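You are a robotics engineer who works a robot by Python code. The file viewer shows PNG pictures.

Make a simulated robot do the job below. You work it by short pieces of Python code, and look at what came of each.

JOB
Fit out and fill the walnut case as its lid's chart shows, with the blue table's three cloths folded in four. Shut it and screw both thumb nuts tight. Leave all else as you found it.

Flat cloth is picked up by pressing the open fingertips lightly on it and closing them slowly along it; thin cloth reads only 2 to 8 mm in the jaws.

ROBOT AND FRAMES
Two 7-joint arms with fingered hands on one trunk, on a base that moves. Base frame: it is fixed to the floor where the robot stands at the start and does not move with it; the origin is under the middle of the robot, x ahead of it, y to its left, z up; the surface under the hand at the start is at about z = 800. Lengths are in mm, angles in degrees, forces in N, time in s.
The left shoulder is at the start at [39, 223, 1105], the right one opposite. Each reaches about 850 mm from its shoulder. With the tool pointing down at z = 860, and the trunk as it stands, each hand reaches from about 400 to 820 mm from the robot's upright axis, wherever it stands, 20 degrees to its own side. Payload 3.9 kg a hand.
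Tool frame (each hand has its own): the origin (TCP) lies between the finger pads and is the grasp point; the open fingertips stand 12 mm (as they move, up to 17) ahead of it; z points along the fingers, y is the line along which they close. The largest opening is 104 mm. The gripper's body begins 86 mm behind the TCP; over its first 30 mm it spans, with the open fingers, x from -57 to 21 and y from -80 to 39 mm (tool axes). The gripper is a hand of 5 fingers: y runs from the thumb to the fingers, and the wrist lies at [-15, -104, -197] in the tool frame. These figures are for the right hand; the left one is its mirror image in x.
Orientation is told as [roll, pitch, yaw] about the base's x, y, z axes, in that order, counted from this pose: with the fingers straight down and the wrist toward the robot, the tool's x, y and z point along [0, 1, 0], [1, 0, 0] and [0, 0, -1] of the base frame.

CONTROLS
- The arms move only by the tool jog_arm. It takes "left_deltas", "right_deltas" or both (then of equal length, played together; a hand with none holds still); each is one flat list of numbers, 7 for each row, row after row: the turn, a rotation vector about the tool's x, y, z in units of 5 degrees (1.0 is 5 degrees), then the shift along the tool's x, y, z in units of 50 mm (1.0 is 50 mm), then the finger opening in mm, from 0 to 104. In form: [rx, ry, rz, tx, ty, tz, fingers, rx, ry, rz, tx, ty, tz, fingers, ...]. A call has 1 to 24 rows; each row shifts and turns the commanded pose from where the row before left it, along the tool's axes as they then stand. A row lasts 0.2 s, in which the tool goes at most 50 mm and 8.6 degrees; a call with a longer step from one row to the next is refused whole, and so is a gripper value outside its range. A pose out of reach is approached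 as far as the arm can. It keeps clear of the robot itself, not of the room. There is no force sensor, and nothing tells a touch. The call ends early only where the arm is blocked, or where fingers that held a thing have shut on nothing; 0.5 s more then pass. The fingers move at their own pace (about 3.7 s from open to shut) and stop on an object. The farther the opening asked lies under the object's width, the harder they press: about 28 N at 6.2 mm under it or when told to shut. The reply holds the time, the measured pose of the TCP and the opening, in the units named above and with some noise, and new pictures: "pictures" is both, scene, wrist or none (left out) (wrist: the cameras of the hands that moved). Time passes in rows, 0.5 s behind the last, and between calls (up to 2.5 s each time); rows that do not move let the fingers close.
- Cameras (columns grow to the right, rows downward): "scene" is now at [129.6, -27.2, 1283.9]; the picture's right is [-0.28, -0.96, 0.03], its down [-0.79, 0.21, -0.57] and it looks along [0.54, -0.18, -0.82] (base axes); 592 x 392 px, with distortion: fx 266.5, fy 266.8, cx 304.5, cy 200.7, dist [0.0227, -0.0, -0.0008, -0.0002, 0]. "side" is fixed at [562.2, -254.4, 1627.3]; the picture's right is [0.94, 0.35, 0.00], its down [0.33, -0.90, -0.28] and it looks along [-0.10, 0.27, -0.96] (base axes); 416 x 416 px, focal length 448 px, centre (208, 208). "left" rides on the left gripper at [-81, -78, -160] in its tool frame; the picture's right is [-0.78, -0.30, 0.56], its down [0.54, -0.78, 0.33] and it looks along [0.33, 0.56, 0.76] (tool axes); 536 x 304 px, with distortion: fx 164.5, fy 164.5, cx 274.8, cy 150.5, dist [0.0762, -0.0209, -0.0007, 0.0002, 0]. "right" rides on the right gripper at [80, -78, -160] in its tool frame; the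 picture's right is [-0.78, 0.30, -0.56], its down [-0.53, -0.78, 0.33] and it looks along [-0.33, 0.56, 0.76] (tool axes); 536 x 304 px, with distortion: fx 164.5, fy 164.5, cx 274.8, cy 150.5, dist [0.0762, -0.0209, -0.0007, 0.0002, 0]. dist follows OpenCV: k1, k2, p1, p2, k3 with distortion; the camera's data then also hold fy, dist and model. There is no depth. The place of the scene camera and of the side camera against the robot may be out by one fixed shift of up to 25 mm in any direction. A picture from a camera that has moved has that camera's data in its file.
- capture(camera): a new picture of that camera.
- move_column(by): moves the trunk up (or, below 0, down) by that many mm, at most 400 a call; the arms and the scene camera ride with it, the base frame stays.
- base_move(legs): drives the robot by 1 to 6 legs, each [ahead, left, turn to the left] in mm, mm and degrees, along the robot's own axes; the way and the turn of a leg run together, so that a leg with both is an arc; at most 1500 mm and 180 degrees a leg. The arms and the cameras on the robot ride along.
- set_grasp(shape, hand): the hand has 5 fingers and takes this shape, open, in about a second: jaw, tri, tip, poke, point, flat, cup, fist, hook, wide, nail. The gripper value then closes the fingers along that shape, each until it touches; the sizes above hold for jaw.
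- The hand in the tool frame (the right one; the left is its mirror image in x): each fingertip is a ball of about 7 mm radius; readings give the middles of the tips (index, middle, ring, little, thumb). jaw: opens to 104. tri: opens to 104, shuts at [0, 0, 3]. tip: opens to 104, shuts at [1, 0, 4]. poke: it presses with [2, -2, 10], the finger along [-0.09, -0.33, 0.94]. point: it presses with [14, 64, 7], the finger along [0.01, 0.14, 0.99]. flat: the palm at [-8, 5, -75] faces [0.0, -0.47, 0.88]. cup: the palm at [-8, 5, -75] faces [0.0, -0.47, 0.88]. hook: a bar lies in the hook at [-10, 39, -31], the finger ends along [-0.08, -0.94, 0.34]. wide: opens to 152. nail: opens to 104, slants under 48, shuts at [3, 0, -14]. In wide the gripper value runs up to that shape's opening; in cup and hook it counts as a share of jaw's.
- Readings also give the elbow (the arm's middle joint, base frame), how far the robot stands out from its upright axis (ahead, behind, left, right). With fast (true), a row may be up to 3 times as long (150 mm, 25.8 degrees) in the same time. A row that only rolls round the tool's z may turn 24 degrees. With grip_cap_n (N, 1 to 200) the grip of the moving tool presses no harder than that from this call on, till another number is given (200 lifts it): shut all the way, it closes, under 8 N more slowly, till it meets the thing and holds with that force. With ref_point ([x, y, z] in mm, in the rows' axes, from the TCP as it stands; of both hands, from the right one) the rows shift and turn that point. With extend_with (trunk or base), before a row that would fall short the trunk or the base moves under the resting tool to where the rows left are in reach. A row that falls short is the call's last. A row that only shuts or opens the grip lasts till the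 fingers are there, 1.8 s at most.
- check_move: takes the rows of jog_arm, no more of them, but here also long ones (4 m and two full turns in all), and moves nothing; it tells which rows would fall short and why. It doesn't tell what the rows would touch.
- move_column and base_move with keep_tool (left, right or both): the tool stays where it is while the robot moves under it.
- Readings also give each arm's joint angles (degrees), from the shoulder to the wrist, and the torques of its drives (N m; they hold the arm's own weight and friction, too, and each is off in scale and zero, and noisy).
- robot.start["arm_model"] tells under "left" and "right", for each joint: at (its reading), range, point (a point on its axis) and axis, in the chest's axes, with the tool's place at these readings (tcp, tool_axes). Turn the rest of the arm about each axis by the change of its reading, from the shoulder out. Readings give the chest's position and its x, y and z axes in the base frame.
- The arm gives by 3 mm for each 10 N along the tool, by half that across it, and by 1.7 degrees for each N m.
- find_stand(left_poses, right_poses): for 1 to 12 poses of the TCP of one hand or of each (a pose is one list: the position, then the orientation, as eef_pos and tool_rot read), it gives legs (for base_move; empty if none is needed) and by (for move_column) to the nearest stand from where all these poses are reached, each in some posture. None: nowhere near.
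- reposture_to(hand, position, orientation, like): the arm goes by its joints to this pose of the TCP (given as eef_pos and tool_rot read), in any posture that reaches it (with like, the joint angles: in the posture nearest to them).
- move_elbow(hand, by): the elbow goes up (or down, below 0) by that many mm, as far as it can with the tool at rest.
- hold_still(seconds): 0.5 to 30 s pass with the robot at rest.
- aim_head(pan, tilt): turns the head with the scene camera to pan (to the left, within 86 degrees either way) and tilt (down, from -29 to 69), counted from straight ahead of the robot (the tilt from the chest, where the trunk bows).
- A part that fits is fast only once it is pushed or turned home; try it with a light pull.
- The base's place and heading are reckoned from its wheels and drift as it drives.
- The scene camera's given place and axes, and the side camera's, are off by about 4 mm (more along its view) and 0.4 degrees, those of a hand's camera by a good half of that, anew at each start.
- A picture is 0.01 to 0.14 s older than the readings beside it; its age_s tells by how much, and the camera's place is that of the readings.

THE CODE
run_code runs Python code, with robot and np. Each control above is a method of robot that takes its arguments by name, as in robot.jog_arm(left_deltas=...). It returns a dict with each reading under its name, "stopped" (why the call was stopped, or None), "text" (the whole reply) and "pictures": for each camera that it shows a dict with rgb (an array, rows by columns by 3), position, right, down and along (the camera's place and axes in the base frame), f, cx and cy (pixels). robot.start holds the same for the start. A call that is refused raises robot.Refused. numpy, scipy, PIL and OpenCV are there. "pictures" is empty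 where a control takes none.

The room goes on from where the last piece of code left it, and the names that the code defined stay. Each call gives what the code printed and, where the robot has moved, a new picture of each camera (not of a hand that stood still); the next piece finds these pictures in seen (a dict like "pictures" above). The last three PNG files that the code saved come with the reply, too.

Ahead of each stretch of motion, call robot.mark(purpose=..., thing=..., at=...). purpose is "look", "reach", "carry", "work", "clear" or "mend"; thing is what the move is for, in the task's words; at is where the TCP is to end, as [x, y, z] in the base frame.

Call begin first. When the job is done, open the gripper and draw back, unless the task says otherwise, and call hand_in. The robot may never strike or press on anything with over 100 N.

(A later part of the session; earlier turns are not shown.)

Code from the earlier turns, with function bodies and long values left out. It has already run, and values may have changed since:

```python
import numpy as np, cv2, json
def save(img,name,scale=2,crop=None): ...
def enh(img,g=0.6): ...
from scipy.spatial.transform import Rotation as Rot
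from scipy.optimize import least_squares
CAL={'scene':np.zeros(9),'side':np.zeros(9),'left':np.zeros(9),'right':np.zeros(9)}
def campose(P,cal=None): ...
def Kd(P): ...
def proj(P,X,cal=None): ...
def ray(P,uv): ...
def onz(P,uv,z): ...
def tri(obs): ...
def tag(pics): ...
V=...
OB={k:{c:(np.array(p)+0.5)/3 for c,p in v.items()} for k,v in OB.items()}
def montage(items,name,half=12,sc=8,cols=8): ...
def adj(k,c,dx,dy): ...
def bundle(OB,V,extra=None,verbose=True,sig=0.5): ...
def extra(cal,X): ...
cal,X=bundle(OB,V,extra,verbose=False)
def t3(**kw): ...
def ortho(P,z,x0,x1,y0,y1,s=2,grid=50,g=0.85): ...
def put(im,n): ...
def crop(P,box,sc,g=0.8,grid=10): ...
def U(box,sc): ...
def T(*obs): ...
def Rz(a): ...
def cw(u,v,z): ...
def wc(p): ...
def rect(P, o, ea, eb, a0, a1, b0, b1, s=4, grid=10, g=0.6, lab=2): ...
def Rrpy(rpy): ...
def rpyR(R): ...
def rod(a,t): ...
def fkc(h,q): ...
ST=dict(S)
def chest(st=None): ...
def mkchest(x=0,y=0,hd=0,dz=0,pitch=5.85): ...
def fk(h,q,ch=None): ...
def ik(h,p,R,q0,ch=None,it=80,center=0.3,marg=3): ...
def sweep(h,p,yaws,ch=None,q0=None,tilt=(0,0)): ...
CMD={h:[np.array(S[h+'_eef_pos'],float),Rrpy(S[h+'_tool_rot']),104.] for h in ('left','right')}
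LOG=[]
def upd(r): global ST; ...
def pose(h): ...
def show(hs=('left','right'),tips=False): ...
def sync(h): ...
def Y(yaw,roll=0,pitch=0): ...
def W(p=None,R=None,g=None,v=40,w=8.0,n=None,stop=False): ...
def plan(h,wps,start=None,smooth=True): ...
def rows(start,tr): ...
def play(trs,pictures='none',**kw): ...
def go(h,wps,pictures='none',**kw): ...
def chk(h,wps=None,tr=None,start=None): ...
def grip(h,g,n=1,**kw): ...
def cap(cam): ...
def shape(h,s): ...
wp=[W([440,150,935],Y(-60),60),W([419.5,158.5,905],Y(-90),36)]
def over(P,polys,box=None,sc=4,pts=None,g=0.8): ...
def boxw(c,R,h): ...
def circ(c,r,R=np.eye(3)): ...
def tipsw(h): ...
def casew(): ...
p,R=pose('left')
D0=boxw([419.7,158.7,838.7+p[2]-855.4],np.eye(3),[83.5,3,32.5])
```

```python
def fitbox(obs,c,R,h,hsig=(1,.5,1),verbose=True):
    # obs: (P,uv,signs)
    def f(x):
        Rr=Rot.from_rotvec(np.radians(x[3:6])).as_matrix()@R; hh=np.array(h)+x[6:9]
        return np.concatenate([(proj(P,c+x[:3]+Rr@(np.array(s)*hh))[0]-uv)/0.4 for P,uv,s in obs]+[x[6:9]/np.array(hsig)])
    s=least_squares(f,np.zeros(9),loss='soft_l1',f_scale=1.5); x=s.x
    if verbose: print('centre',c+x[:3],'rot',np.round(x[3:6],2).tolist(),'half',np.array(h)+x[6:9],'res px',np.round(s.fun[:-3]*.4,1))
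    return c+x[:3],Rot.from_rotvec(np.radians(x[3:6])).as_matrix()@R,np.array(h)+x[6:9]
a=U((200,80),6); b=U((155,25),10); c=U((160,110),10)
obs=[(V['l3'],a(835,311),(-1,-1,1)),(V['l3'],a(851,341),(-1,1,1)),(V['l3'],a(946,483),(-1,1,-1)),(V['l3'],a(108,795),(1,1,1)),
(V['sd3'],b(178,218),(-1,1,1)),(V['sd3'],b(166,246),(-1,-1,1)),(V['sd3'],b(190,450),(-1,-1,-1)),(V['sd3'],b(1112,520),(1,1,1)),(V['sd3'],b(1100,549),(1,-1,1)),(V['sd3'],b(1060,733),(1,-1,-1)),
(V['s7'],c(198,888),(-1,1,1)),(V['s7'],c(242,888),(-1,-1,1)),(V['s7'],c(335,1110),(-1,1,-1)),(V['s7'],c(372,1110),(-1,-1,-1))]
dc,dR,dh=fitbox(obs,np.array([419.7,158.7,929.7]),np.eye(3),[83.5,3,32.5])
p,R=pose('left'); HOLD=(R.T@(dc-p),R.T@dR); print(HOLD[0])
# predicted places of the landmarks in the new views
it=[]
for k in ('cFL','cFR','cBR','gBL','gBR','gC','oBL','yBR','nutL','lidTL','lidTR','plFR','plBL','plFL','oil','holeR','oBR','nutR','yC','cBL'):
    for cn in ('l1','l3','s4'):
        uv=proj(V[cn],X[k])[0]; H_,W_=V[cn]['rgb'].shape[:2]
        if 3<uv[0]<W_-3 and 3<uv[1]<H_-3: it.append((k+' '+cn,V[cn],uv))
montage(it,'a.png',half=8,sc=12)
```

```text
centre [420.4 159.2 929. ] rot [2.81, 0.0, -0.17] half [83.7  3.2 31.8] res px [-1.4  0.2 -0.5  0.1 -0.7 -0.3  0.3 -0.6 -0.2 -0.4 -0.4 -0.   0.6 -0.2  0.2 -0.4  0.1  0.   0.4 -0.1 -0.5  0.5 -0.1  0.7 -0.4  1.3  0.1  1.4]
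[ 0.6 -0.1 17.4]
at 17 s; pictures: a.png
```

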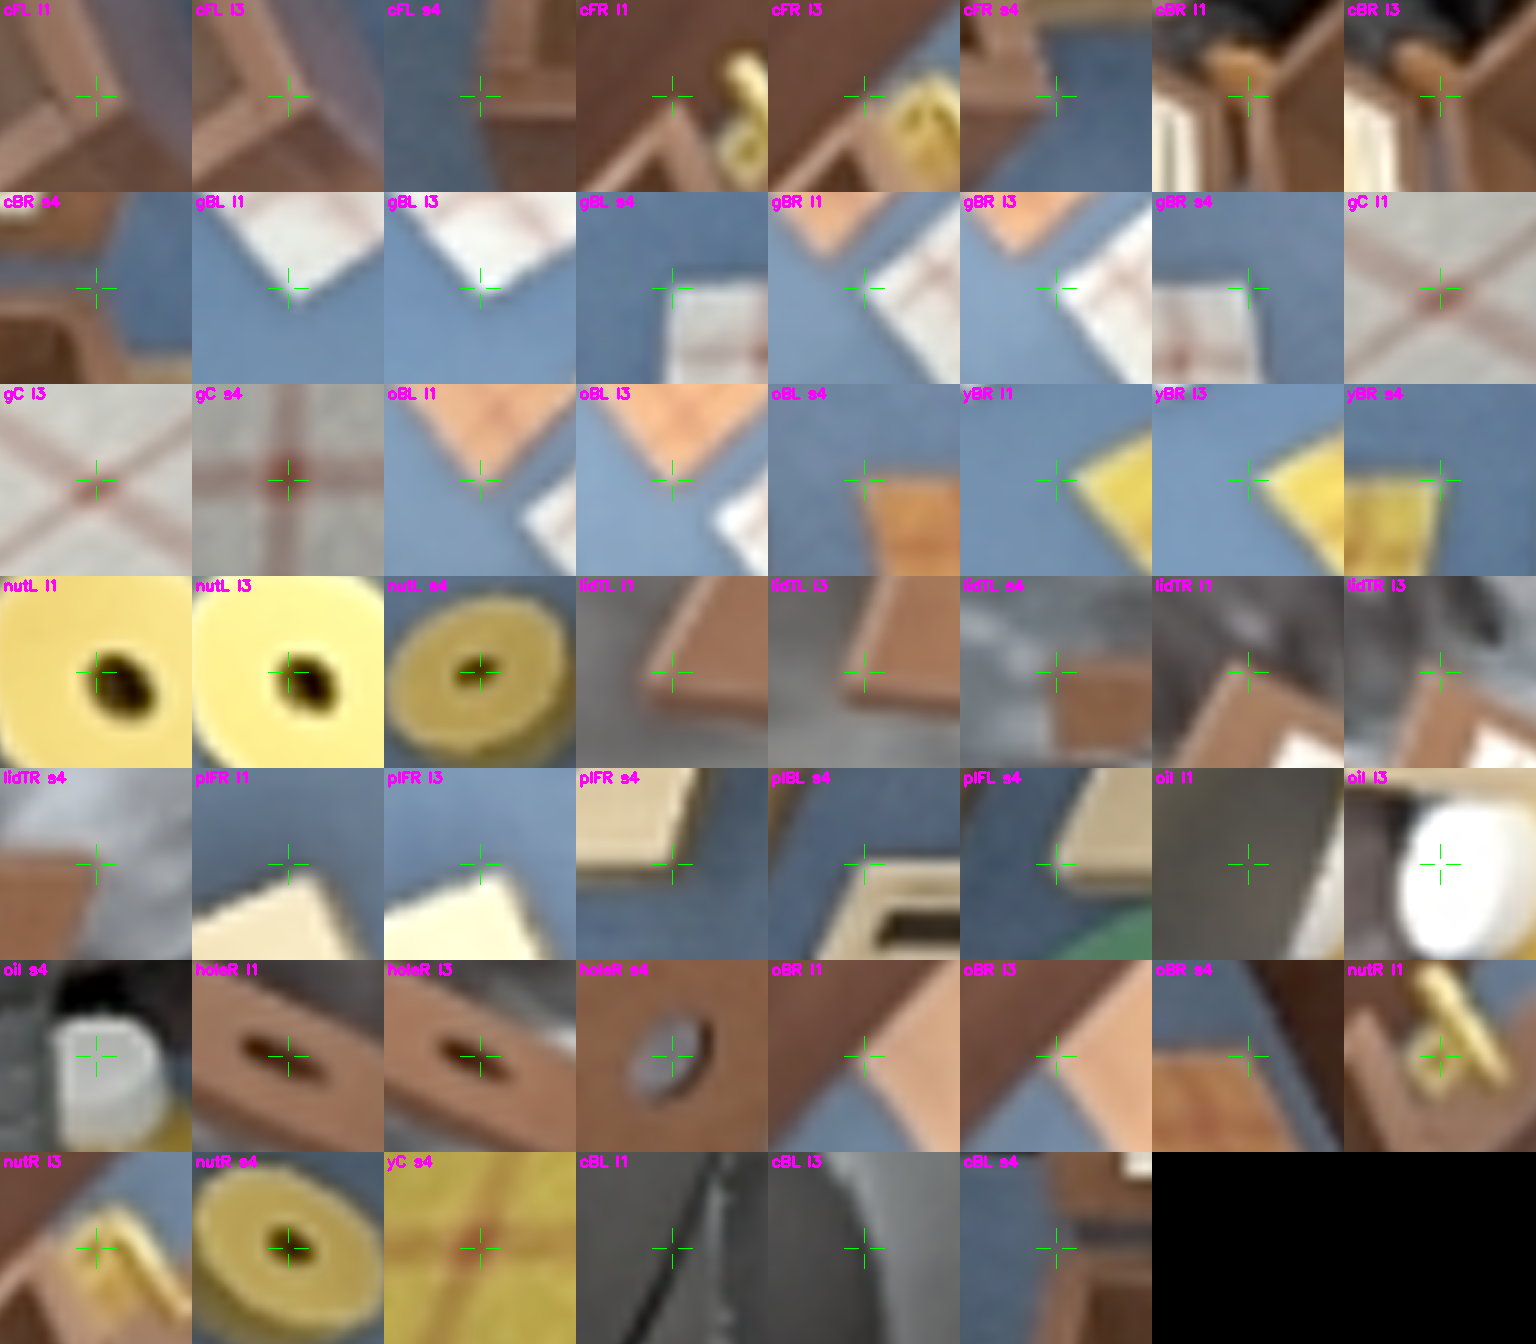

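```python
new={'cFL':{'l1':(29,4),'l3':(27,6),'s4':(3,12)},'cFR':{'l1':(2,6),'l3':(2,8),'s4':(-2,12)},'gBL':{'l1':(8,14),'l3':(7,12),'s4':(-2,-6)},
'gBR':{'l1':(-4,2),'l3':(-4,2),'s4':(-2,-6)},'gC':{'l1':(0,10),'l3':(-1,8),'s4':(-1,-8)},'oBL':{'l1':(4,8),'l3':(4,7),'s4':(-4,-6)},
'yBR':{'l1':(12,0),'l3':(10,1),'s4':(4,-4)},'nutL':{'l1':(24,14),'l3':(19,13),'s4':(-4,-1)},'plFR':{'l1':(22,6),'l3':(17,6),'s4':(2,-2)},
'plBL':{'s4':(-2,-6)},'plFL':{'s4':(-6,2)},'holeR':{'l1':(-4,4),'l3':(-7,4),'s4':(-4,2)},'nutR':{'s4':(2,-2)},'yC':{'s4':(-1,-2)}}
for k,v in new.items():
    for cn,d in v.items(): OB[k][cn]=proj(V[cn],X[k])[0]+np.array(d)/12
def extra(cal,X):
    zs=np.array([X[k][2] for k in ['gBL','gBR','gC','oBL','oBR','yBR','yC']]); zc=np.array([X[k][2] for k in ['cFL','cFR','cBL','cBR']])
    return np.concatenate([(zs-zs.mean())/.7,[(zs.mean()-801.5)/3],(zc-zc.mean())/0.3,[(X['nutL'][2]-X['nutR'][2])/0.3]])
cal,X=bundle(OB,V,extra); CAL.update(cal)
Cc=np.mean([X[k] for k in ('cFL','cFR','cBL','cBR')],0)
vy=(X['cFL']+X['cBL']-X['cFR']-X['cBR'])/2; vx=(X['cBL']+X['cBR']-X['cFL']-X['cFR'])/2
print(Cc,np.linalg.norm(vx),np.linalg.norm(vy),np.degrees(np.arctan2(vx[1],vx[0])),np.degrees(np.arctan2(-vy[0],vy[1])))
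dc,dR,dh=fitbox(obs,np.array([419.7,158.7,929.7]),np.eye(3),[83.5,3,32.5])
p,R=pose('left'); HOLD=(R.T@(dc-p),R.T@dR); print(HOLD[0])
```

```text
scene [-6.39, -8.76, -12.83, -0.82, 0.45, 7.16, -0.07, 0.05, -0.11] [2.1 1.3 2.5 0.7 1.4 1.2 0.1 0.1 0.1]
side [-3.13, -10.52, -11.35, -0.25, 0.44, 0.88, -0.09, -0.02, -0.07] [4.  3.9 5.6 2.9 3.  4.8 0.1 0.2 0.1]
left [0.0, -0.0, 0.0, -1.62, 0.45, 0.66, -0.02, 0.05, -0.03] [0.  0.  0.  1.1 0.9 1.4 0.1 0.1 0.1]
right [-0.0, 0.0, 0.0, -0.14, -0.17, -2.5, -0.09, -0.07, -0.12] [0.  0.  0.  1.6 1.5 1.5 0.2 0.2 0.1]
cFL [376.   72.4 872.9] [0.7 0.6 1.9] {'s0': 1.2, 'sd': 0.9, 'l0': 0.6, 's1': 0.7, 'l1': 0.5, 'l3': 0.6, 's4': 0.5}
cFR [ 363.8 -259.   873. ] [1.1 2.  1.9] {'s0': 1.1, 'r0': 0.5, 's3': 0.3, 'l1': 0.2, 'l3': 0.2, 's4': 0.7}
cBL [560.1  64.9 873. ] [0.8 0.8 1.9] {'s0': 0.2, 'sd': 0.6, 'l0': 0.5, 's1': 0.7}
cBR [ 548.9 -265.1  872.9] [1.2 2.  1.9] {'s0': 0.6, 'sd': 1.1, 'r0': 0.4, 's3': 0.3}
gBL [305.5 110.3 799.6] [1.  0.6 2. ] {'s0': 0.3, 'sd': 0.4, 's1': 0.7, 'l1': 0.2, 'l3': 0.2, 's4': 0.3}
gBR [ 303.3 -142.2  799.6] [1.1 1.5 2. ] {'s0': 0.4, 'sd': 0.3, 'r0': 0.2, 's1': 0.6, 'l1': 0.4, 'l3': 0.3, 's4': 0.3}
gC [183.3 -18.3 799.5] [1.5 1.1 2. ] {'s0': 0.3, 'sd': 0.2, 's1': 0.4, 'l1': 0.2, 'l3': 0.2, 's4': 0.4}
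oBL [ 305.3 -160.   799.5] [1.1 1.6 2. ] {'s0': 0.4, 'sd': 0.8, 'r0': 0.3, 's1': 0.2, 's3': 0.2, 'l1': 0.1, 'l3': 0.2, 's4': 0.5}
oBR [ 302.2 -411.2  799.7] [1.5 2.7 2.1] {'s0': 0.8, 'sd': 0.2, 'r0': 0.2, 's3': 0.6}
yBR [303.6 127.4 799.5] [1.  0.6 2. ] {'s0': 0.4, 'sd': 0.3, 's1': 0.3, 'l1': 0.1, 'l3': 0.0, 's4': 0.3}
yC [183.2 250.4 799.4] [1.5 0.9 2.1] {'sd': 0.2, 's1': 0.3, 's2': 0.1, 's4': 0.1}
nutL [379.3 223.1 813.5] [0.7 0.5 2.1] {'s0': 0.1, 'sd': 0.2, 's1': 0.1, 's2': 0.3, 'l1': 0.1, 'l3': 0.1, 's4': 0.2}
nutR [ 361.2 -359.1  813.5] [1.2 2.5 2.1] {'s0': 0.1, 'sd': 0.3, 's3': 0.4, 's4': 0.2}
lidTL [ 605.    63.8 1056.2] [1.3 0.8 1.7] {'sd': 0.0, 'l0': 0.3, 's1': 0.5}
lidTR [ 593.  -267.5 1056.2] [1.4 2.  1.8] {'s0': 0.3, 'sd': 0.4, 'r0': 0.2, 's3': 0.3}
oil [598.  132.  861.7] [2.3 0.9 2.9] {'s0': 0.5, 'l0': 0.8, 's2': 0.4}
plFR [420.9 224.4 805.6] [0.6 0.5 2.2] {'s0': 0.1, 'l0': 0.3, 's1': 0.5, 's2': 0.3, 'l1': 0.2, 'l3': 0.0, 's4': 0.2}
plFL [420.7 363.  807.6] [0.8 1.4 2.3] {'s0': 0.3, 'l0': 0.2, 's1': 0.6, 's2': 0.3, 'sd': 0.3, 's4': 0.4}
plBL [586.7 364.2 806.8] [1.4 1.5 2.5] {'s0': 0.2, 's1': 0.4, 's2': 0.3, 'sd': 0.2, 's4': 0.4}
holeR [ 597.  -202.  1075.2] [1.4 1.7 1.8] {'s0': 0.4, 'r0': 0.1, 's3': 0.3, 'l1': 0.1, 'l3': 0.2, 's4': 0.2}
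[462.2 -96.7 873. ] 184.7304308800225 330.9099219845147 -2.1191691670553916 -2.017535688270585
centre [420.9 160.1 929.6] rot [2.97, -0.15, -0.25] half [83.8  3.1 31.9] res px [-0.3  0.3  0.4  0.  -0.2 -0.2  0.2 -0.4 -0.2 -0.2 -0.3  0.   0.8 -0.3  0.1 -0.2  0.1  0.1  0.4 -0.1 -0.  -0.4  0.2 -0.2 -0.1  0.4  0.3  0.5]
[ 1.2 -1.  16.8]
at 17 s; pictures: none, as the robot has not moved
```

```python
CASE={'c':np.array([462.2,-96.7,0]),'yaw':-2.07}; RIM=873.3
ex=Rz(CASE['yaw'])[:,0]; ey=Rz(CASE['yaw'])[:,1]
def casew():
    return [[cw(a*92,b*165,RIM) for a,b in ((-1,-1),(1,-1),(1,1),(-1,1),(-1,-1))],[cw(a*85,b*157.5,RIM) for a,b in ((-1,-1),(1,-1),(1,1),(-1,1),(-1,-1))]]
def tool_for(c,Ro,H=None):
    H=H or HOLD; R=Ro@H[1].T; return np.array(c)-R@H[0],R
def held(h,H=None):
    H=H or HOLD; p,R=pose(h); return p+R@H[0],R@H[1]
def bias(h):
    p,R=pose(h); return p-CMD[h][0],R@CMD[h][1].T
pt,Rt=tool_for(cw(0,-5,RIM+32+3),Rz(CASE['yaw'])); db,dRb=bias('left'); print(db,pt,rpyR(Rt))
pt=pt-db; Rt=dRb.T@Rt
wp=[W([pt[0],pt[1]+15,945],Rt,v=35),W(pt,v=10)]
print(chk('left',wp))
go('left',wp); show('left',True)
V['l4']=cap('left'); V['sd4']=cap('side'); V['s8']=cap('scene')
c_,R_=held('left'); print(wc(c_),np.degrees(Rot.from_matrix(Rz(CASE['yaw']).T@R_).as_rotvec()))
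D0=boxw(c_,R_,dh)
ribs=[[cw(u,v,806),cw(u,v,859)] for u in (80,-80) for v in (0,-10)]
put(over(V['l4'],D0+ribs+casew(),(200,100,400,260),7,g=0.6),'a.png')
put(over(V['sd4'],D0+ribs+casew(),(130,180,260,270),10,g=0.6),'b.png')
put(over(V['s8'],D0+ribs+casew(),(310,110,400,235),10,g=0.6),'c.png')
```

```text
[-0.5  0.7  1.4] [ 460.9 -101.8  925.1] [ -0.1  -3.  -91.6]
every row is in reach
left fingertips at the last pose, as now bent (base frame): [[451.0, -110.0, 921.0], [471.0, -110.0, 921.0], [486.0, -95.0, 990.0], [498.0, -94.0, 995.0], [461.0, -95.0, 921.0]]
left t 20.1 [460.3, -101.5, 924.4] [-0.3, -2.9, -91.9] gap 0.0 | cmd [ 461.4 -102.5  923.7] [ -0.2  -3.  -91.8] 0.0 | q [80.2, 12.2, -66.2, 86.3, 88.7, -71.9, -23.8] elbow [353.0, 274.0, 1026.0]
   tips [[-9.9, 5.9, 3.8], [6.4, 8.0, 3.7], [24.3, -3.2, -66.2], [37.1, -5.1, -71.2], [-0.1, -7.0, 2.9]] torques [16.24, -0.55, 6.55, 2.22, 0.39, 0.77, 0.02]
[ -0.7  -4.8 907.6] [ 0.1  0.2 -0.3]
at 20 s; pictures: scene, left, side, a.png, b.png, c.png
```

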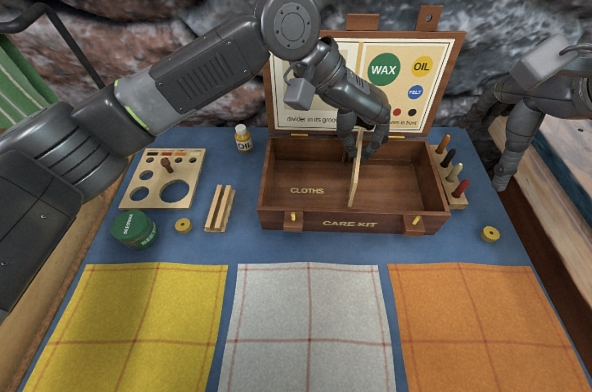

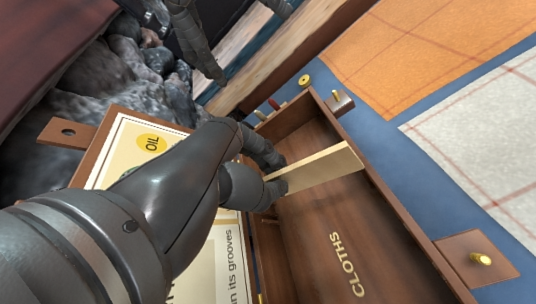

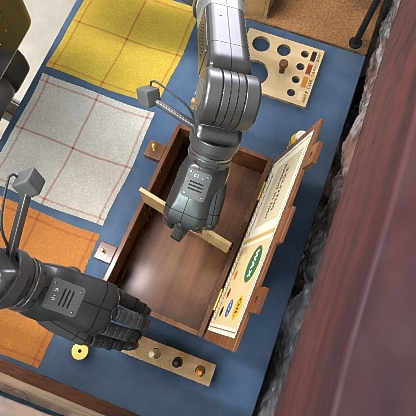

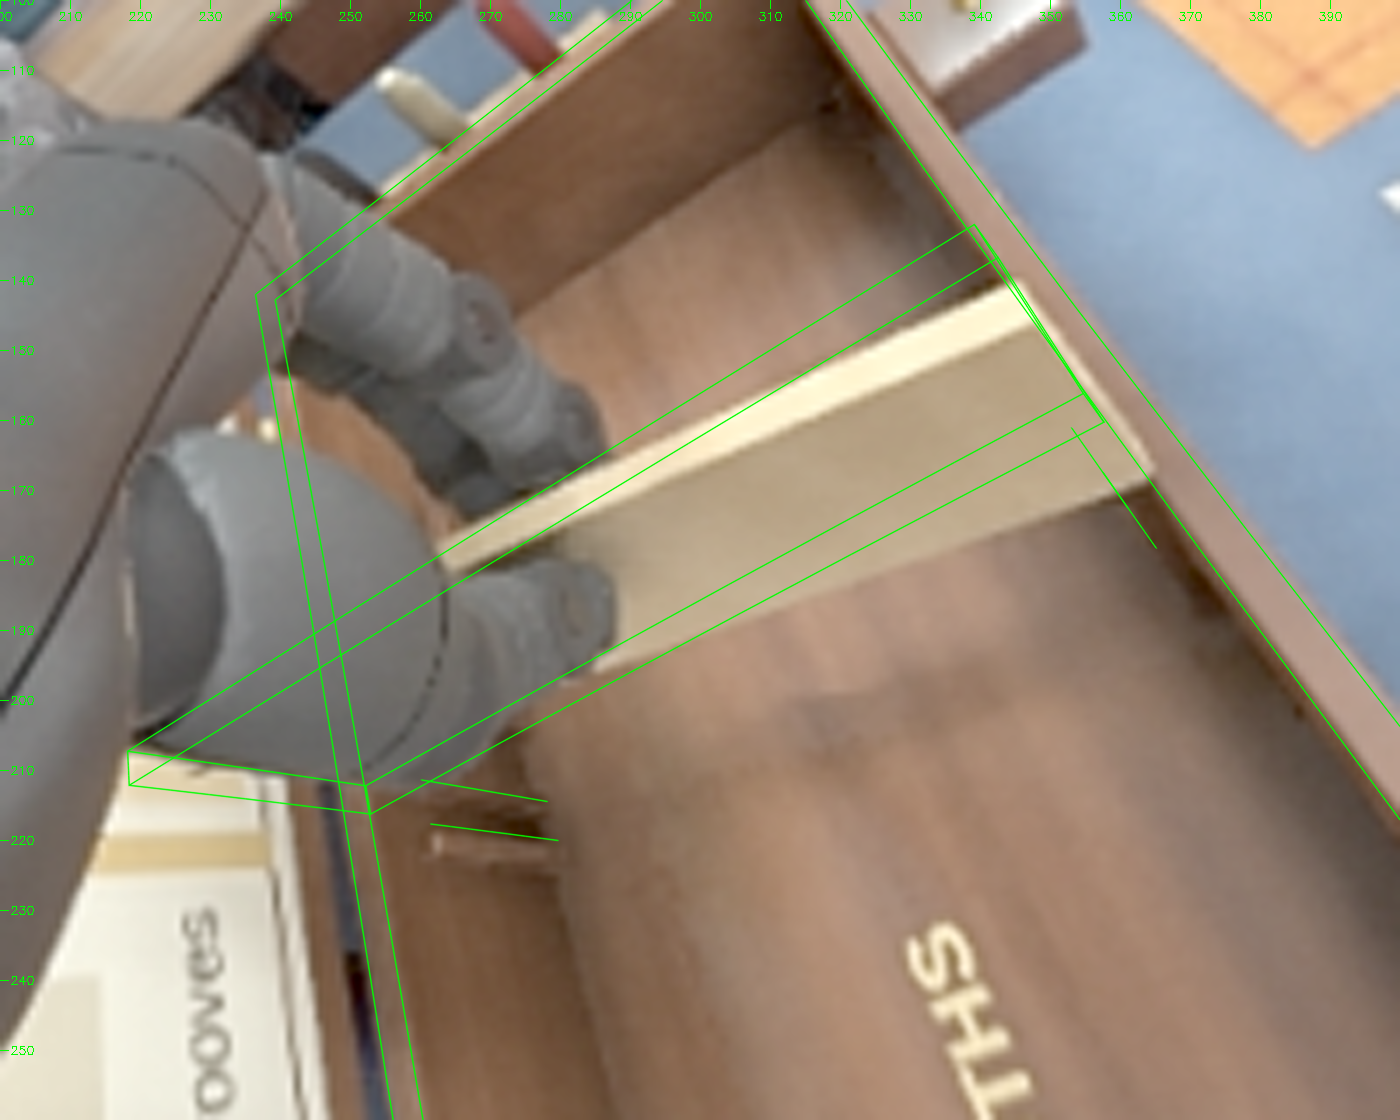

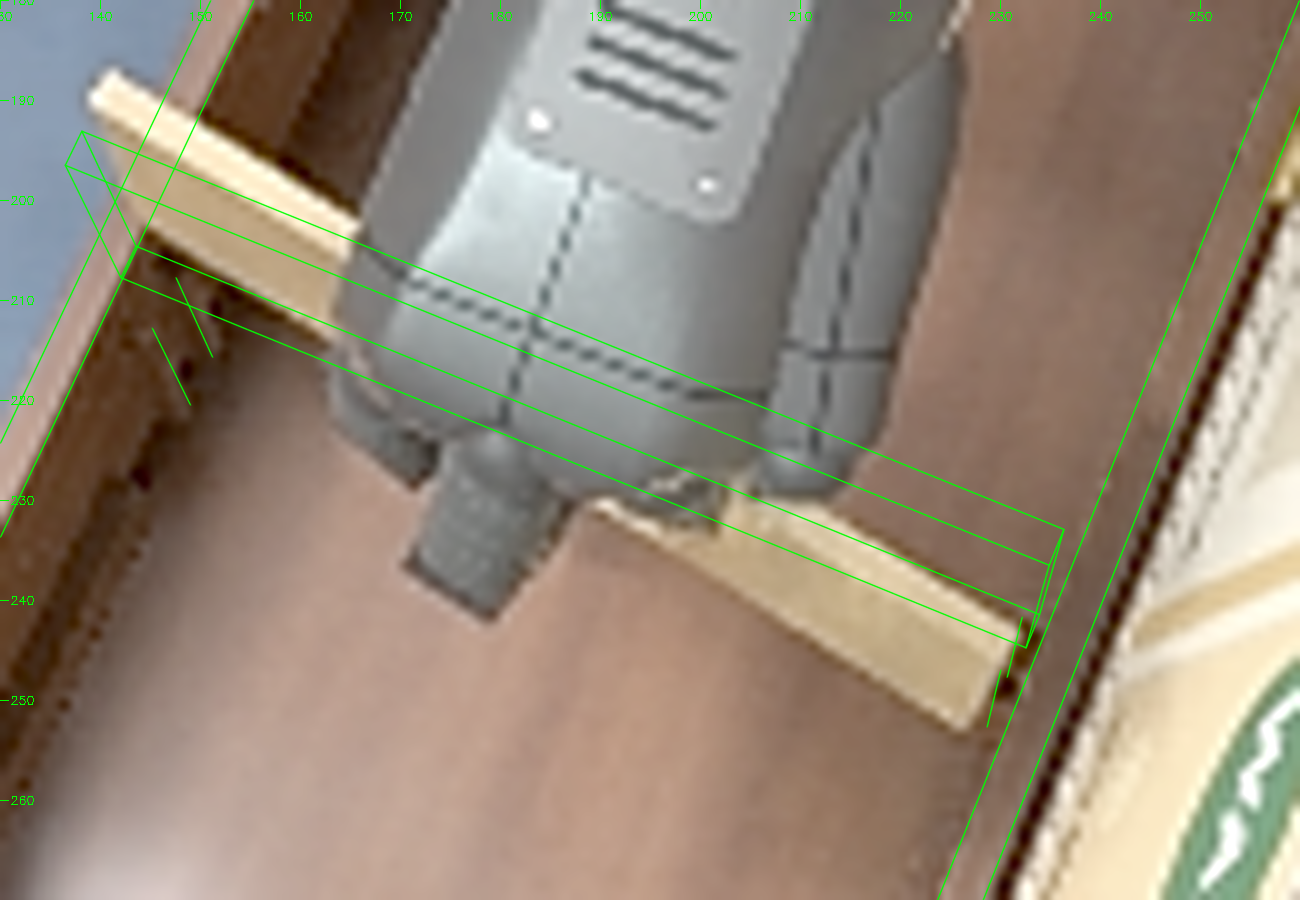

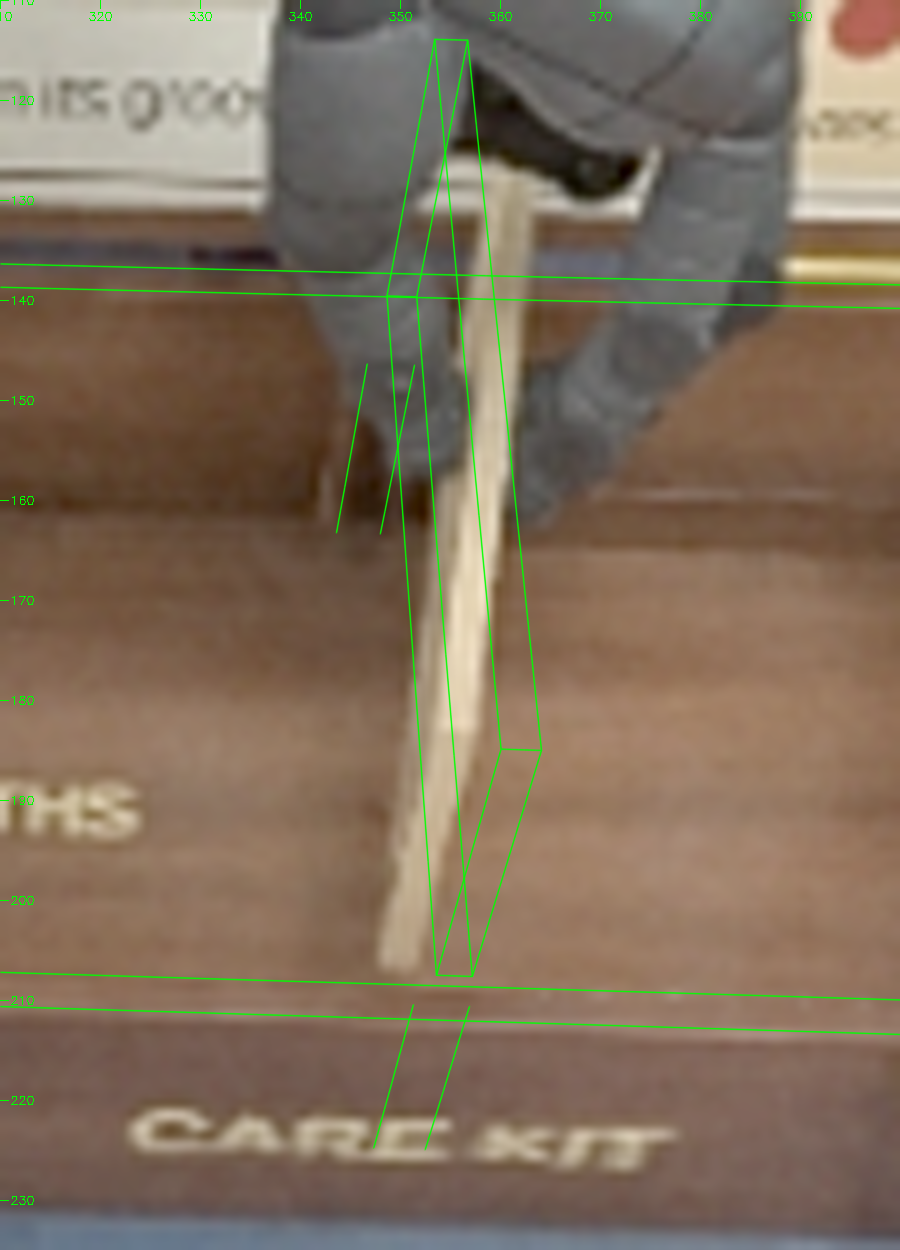

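```python
a=U((200,100),7); b=U((130,180),10); c=U((310,110),10)
obs=[(V['l4'],a(1020,277),(-1,-1,1)),(V['l4'],a(1040,318),(-1,1,1)),(V['l4'],a(1153,478),(-1,1,-1)),
(V['sd4'],b(108,68),(-1,1,1)),(V['sd4'],b(87,100),(-1,-1,1)),(V['sd4'],b(135,222),(-1,-1,-1)),(V['sd4'],b(1026,626),(1,1,1)),(V['sd4'],b(1008,660),(1,-1,1)),(V['sd4'],b(965,733),(1,-1,-1)),
(V['s8'],c(497,178),(1,1,1)),(V['s8'],c(535,182),(1,-1,1)),(V['s8'],c(437,730),(-1,1,1)),(V['s8'],c(477,735),(-1,-1,1)),(V['s8'],c(378,968),(-1,1,-1)),(V['s8'],c(415,970),(-1,-1,-1))]
DH=np.array([83.8,3,32])
dc,dR,_=fitbox(obs,c_,R_,DH,(.2,.2,.2))
print(wc(dc),np.degrees(Rot.from_matrix(Rz(CASE['yaw']).T@dR).as_rotvec()))
for s in ((-1,0,-1),(1,0,-1),(-1,0,1),(1,0,1)): print(s,wc(dc+dR@(np.array(s)*DH)))
p,R=pose('left'); print('tcp in divider',dR.T@(p-dc), [dR.T@(t-dc) for t in tipsw('left')])
D0=boxw(dc,dR,DH)
put(over(V['s8'],D0+ribs+casew(),(310,110,400,235),10,g=0.6,pts=tipsw('left')),'c.png')
print(LOG[-1])
```

```text
centre [ 459.3 -103.3  903.8] rot [-0.13, 3.46, -8.49] half [84.1  3.2 31.9] res px [-1.4  0.2 -1.5  0.2  0.3 -2.1  0.8  0.5  0.6  0.6 -0.9 -0.8 -0.3 -0.3 -0.5 -0.2 -0.3 -1.   0.6 -9.7  0.1 -9.7 -0.5  0.5 -0.3  0.6 -0.2  1.3 -0.2  1.7]
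[ -2.7  -6.7 903.8] [-0.2  3.7 -8.8]
(-1, 0, -1) [-87.4   6.2 877.2]
(1, 0, -1) [ 77.9 -19.4 866.5]
(-1, 0, 1) [-83.3   6.1 941. ]
(1, 0, 1) [ 82.  -19.6 930.3]
tcp in divider [-0.7  1.8 20.7] [array([-9.3, -5.7, 16.6]), array([ 7.1, -5.3, 17.8]), array([18.4, 11.5, 87.9]), array([30.4, 15.6, 93.6]), array([-1.6,  8.5, 17.4])]
t: 20.1
left_eef_pos: [460.3, -101.5, 924.4]
left_tool_rot: [-0.3, -2.9, -91.9]
left_finger_gap: 0.0
left_shape: tri
left_fingertips: [[-9.9, 5.9, 3.8], [6.4, 8.0, 3.7], [24.3, -3.2, -66.2], [37.1, -5.1, -71.2], [-0.1, -7.0, 2.9]]
left_joint angles: [80.2, 12.2, -66.2, 86.3, 88.7, -71.9, -23.8]
left_joint torques: [16.24, -0.55, 6.55, 2.22, 0.39, 0.77, 0.02]
left_elbow: [353.0, 274.0, 1026.0]
right_eef_pos: [406.9, -262.1, 984.3]
right_tool_rot: [0.1, 0.2, 0.0]
right_finger_gap: 103.7
right_shape: jaw
right_fingertips: [[6.4, 57.8, 3.4], [-10.3, 58.7, 4.3], [-28.3, 58.7, -0.4], [-43.1, 57.1, -19.4], [-0.3, -59.1, 1.7]]
right_joint angles: [-11.9, 122.9, 23.9, 135.0, 78.0, -52.4, 71.1]
right_joint torques: [6.74, 10.31, 6.54, -3.4, -0.38, 0.23, -0.02]
right_elbow: [112.0, -494.0, 1276.0]
left joints allow a turn about the tool's z of: [90.0, -180.0]
trunk travel left (down, up): [-224.0, 167.0]
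robot x, y, heading: [-0.4, -2.1, 0.0]
stands out: [530.0, 400.0, 350.0, 570.0]
chest position: [0.6, -1.6, 1108.9]
chest axes: [[0.9948, 0.0002, -0.1017], [0.0, 1.0, 0.0014], [0.1017, -0.0014, 0.9948]]
head pan, tilt: [-0.1, 50.1]
at 20 s; pictures: c.png
```

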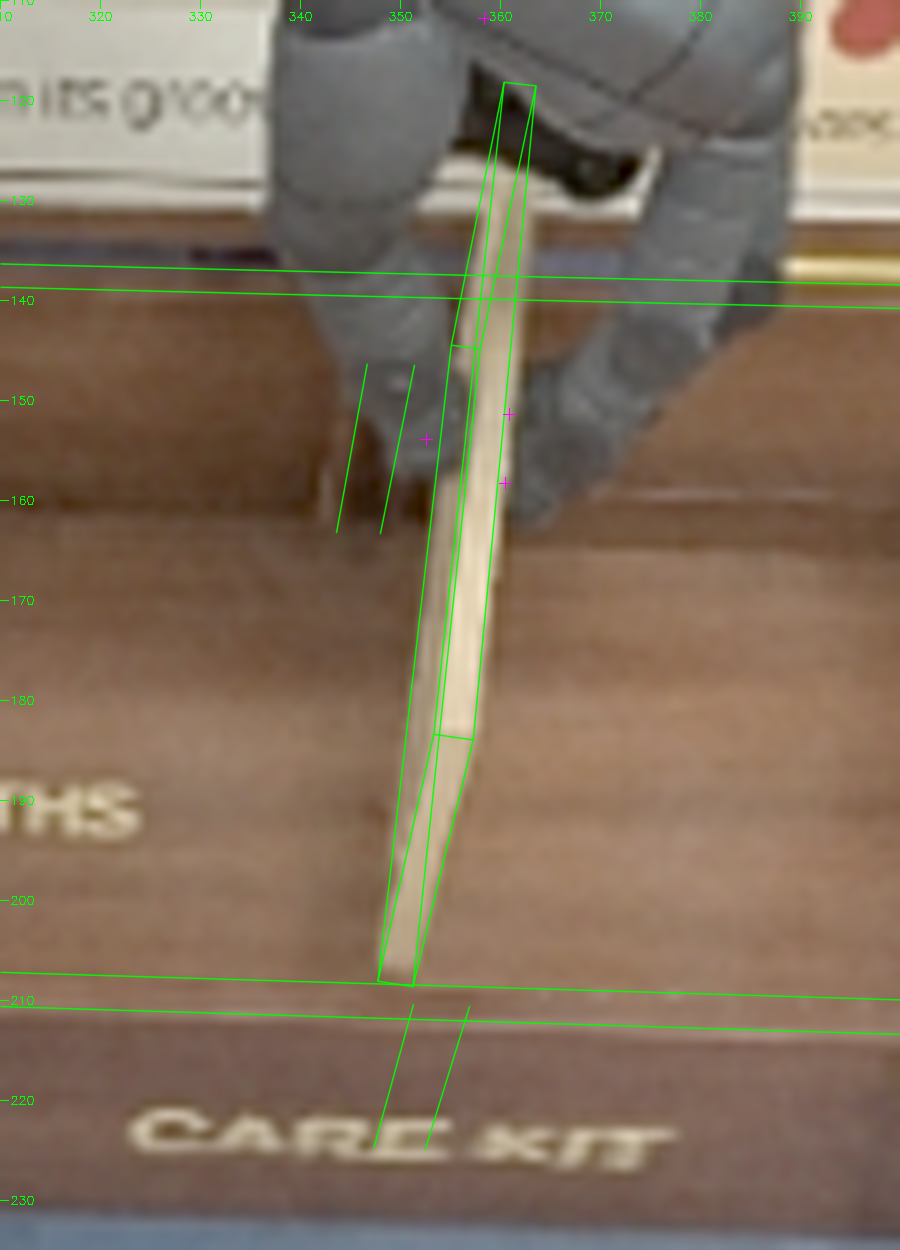

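```python
obs2=[o for o in obs if not (o[0] is V['s8'] and o[2][0]==1)]
dc,dR,_=fitbox(obs2,c_,R_,DH,(.2,.2,.2))
print(wc(dc),np.degrees(Rot.from_matrix(Rz(CASE['yaw']).T@dR).as_rotvec()))
for s in ((-1,0,-1),(1,0,-1),(-1,0,1),(1,0,1)): print(s,wc(dc+dR@(np.array(s)*DH)))
p,R=pose('left'); print('tcp in divider',dR.T@(p-dc), [dR.T@(t-dc) for t in tipsw('left')])
D0=boxw(dc,dR,DH)
l5=cap('left')
put(over(l5,D0,(200,100,400,260),7,g=0.6,pts=tipsw('left')),'a.png')
put(crop(l5,(330,130,390,200),16,g=0.6),'b.png')
put(over(cap('side'),D0,(130,180,260,270),10,g=0.6),'c.png')
```

```text
centre [ 459.9 -104.1  907.5] rot [-0.32, 1.35, -9.31] half [84.3  3.2 32. ] res px [-0.6 -0.2 -0.7 -0.1 -1.1 -1.3  0.5 -0.1  0.3 -0.1  0.  -0.7 -0.7 -0.2 -1.  -0.1  0.5 -0.1 -0.8  0.5 -0.5  0.7 -0.3  0.3 -0.3  0.8]
[ -2.   -7.5 907.5] [-0.3  1.6 -9.6]
(-1, 0, -1) [-85.5   6.4 877.8]
(1, 0, -1) [ 79.7 -21.6 873.3]
(-1, 0, 1) [-83.8   6.6 941.8]
(1, 0, 1) [ 81.4 -21.4 937.3]
tcp in divider [-0.6  2.5 16.9] [array([-9.2, -5.1, 13.1]), array([ 7.2, -4.4, 13.7]), array([20.8, 12.7, 83.4]), array([33. , 16.9, 88.5]), array([-1.8,  9.3, 13.6])]
at 20 s; pictures: a.png, b.png, c.png
```

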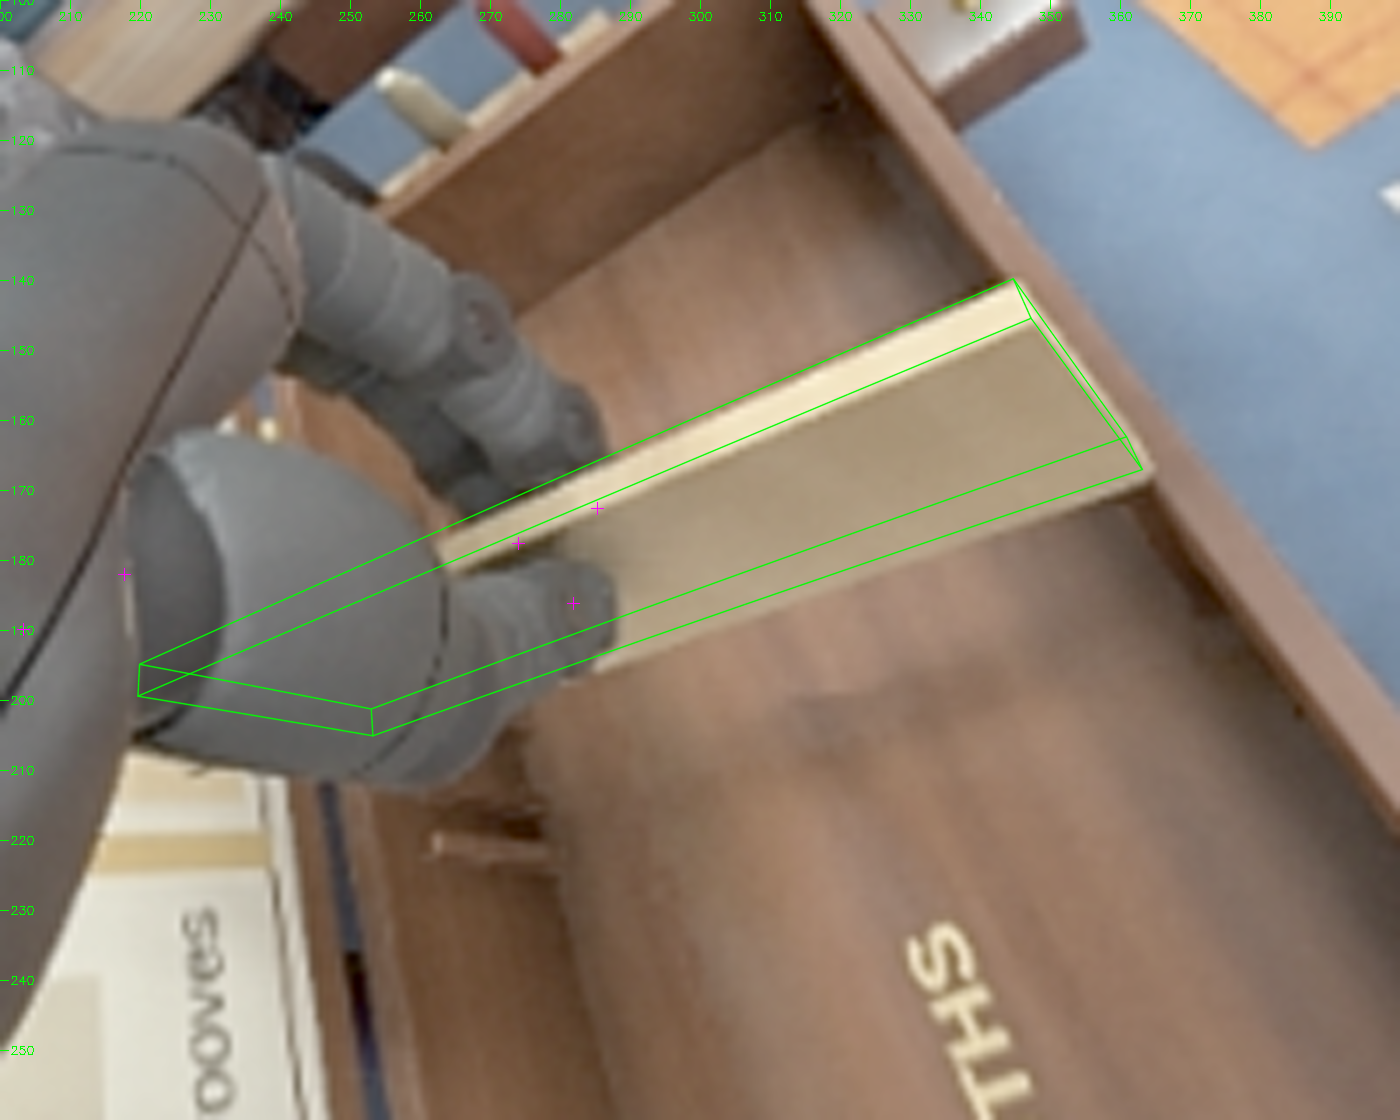

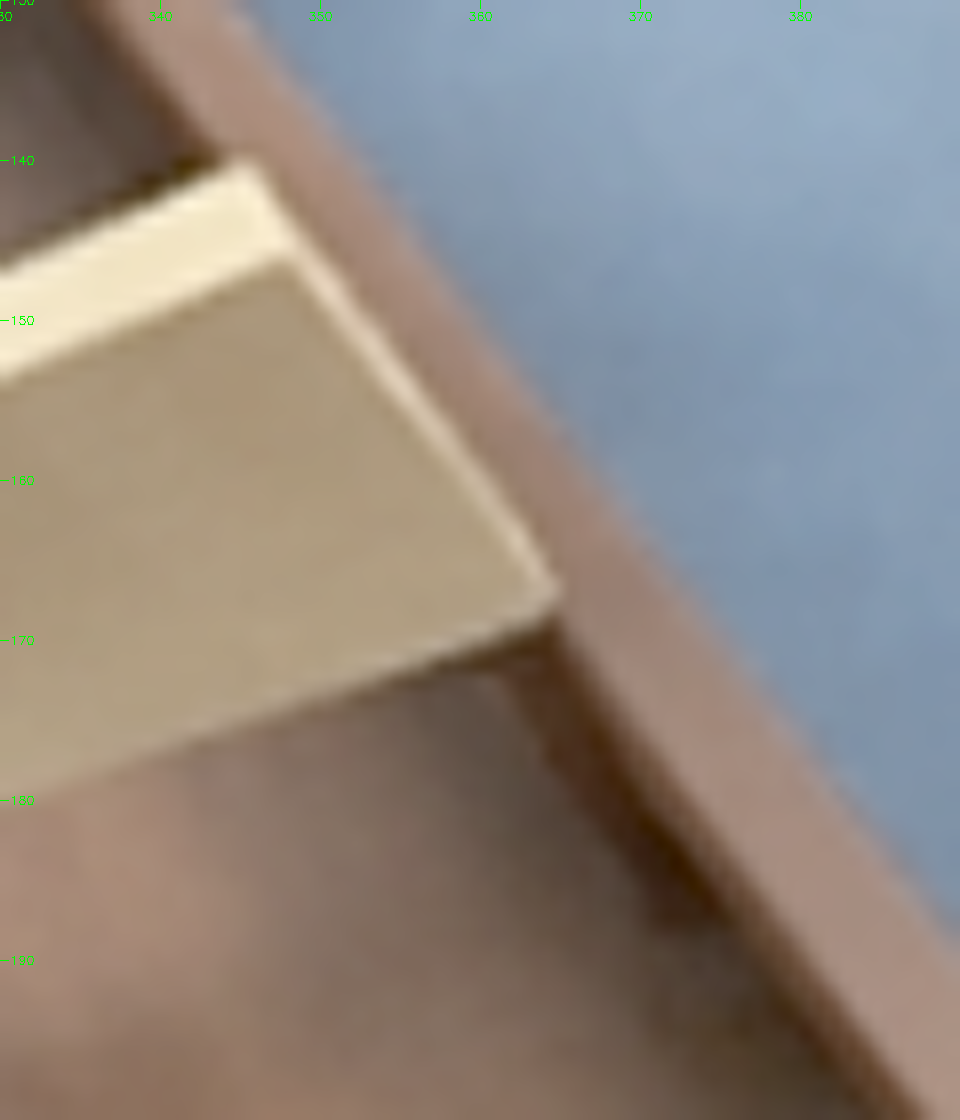

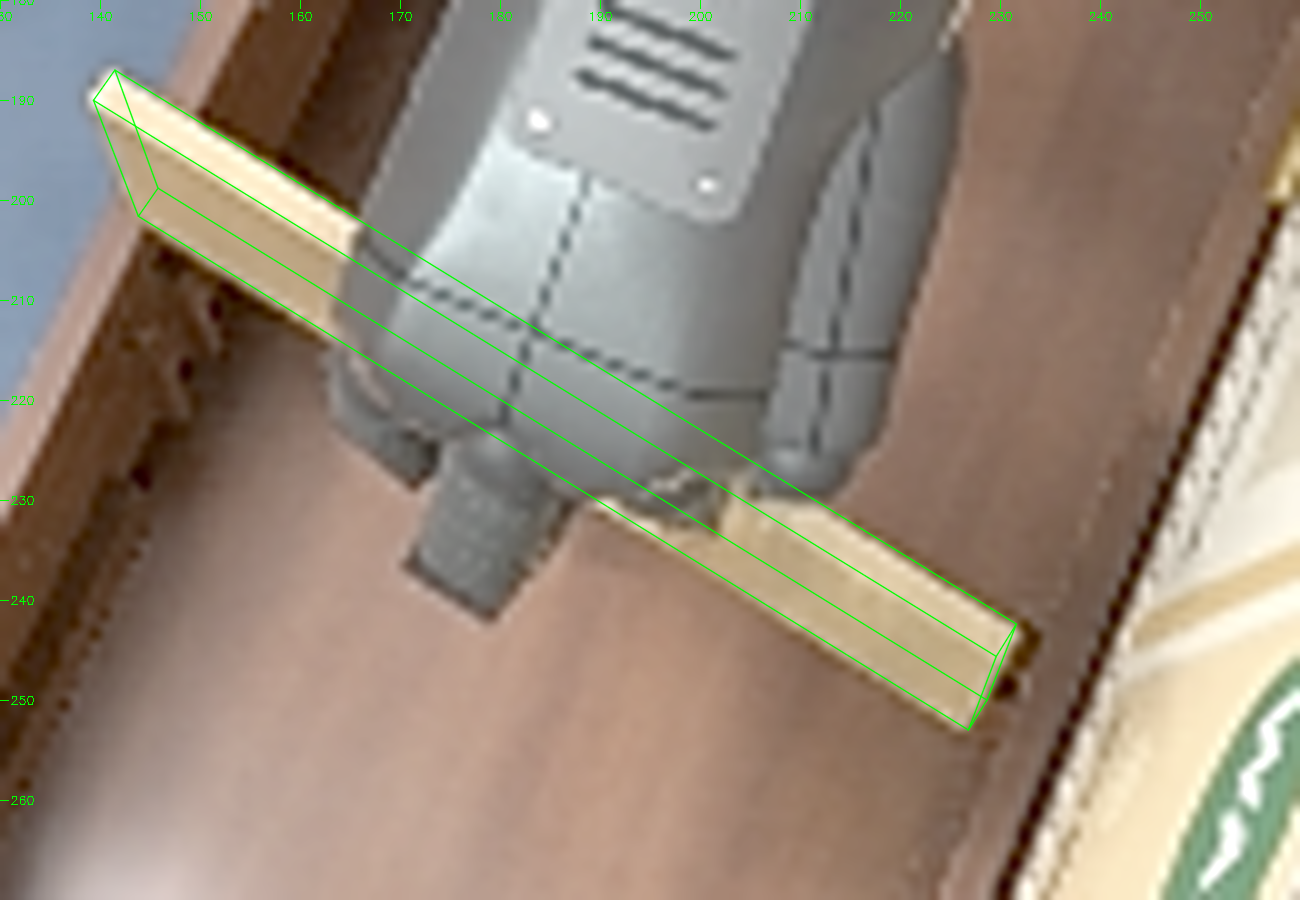

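```python
p,R=pose('left'); HOLD=(R.T@(dc-p),R.T@dR)
pt,Rt=tool_for(cw(0,-5,RIM+32+6),Rz(CASE['yaw'])); db,dRb=bias('left'); pt=pt-db; Rt=dRb.T@Rt; print(pt,rpyR(Rt))
go('left',[W(CMD['left'][0]+[0.5,0,4],v=5),W(pt,Rt,w=4)],grip_cap_n=200); show('left',True)
def divlook():
    global lA,sdA,sA,c_,R_
    lA=cap('left'); sdA=cap('side'); sA=cap('scene')
    c_,R_=held('left'); print(wc(c_),np.degrees(Rot.from_matrix(Rz(CASE['yaw']).T@R_).as_rotvec()))
    D0=boxw(c_,R_,DH)
    put(over(lA,D0+ribs+casew(),(200,100,400,260),7,g=0.6),'a.png')
    put(over(sdA,D0+ribs+casew(),(130,180,260,270),10,g=0.6),'b.png')
    put(over(sA,D0+ribs+casew(),(310,110,400,235),10,g=0.6),'c.png')
divlook()
```

```text
[ 462.6 -100.1  927.5] [  1.4  -2.8 -82.3]
left t 21.6 [462.1, -98.9, 929.1] [1.3, -2.8, -82.3] gap 0.1 | cmd [ 462.6 -100.1  927.5] [  1.4  -2.8 -82.3] 0.0 | q [81.7, 14.6, -68.5, 92.5, 81.7, -68.4, -9.9] elbow [353.0, 288.0, 1034.0]
   tips [[-9.2, 7.5, 4.0], [11.9, 8.3, 2.5], [24.3, -3.2, -66.2], [37.1, -5.1, -71.2], [-0.1, -7.0, 2.9]] torques [16.33, 0.05, 7.18, 1.78, 0.22, 0.8, 0.07]
[  0.6  -4.8 912.2] [-0.1 -0.   0.1]
at 22 s; pictures: scene, left, side, a.png, b.png, c.png
```

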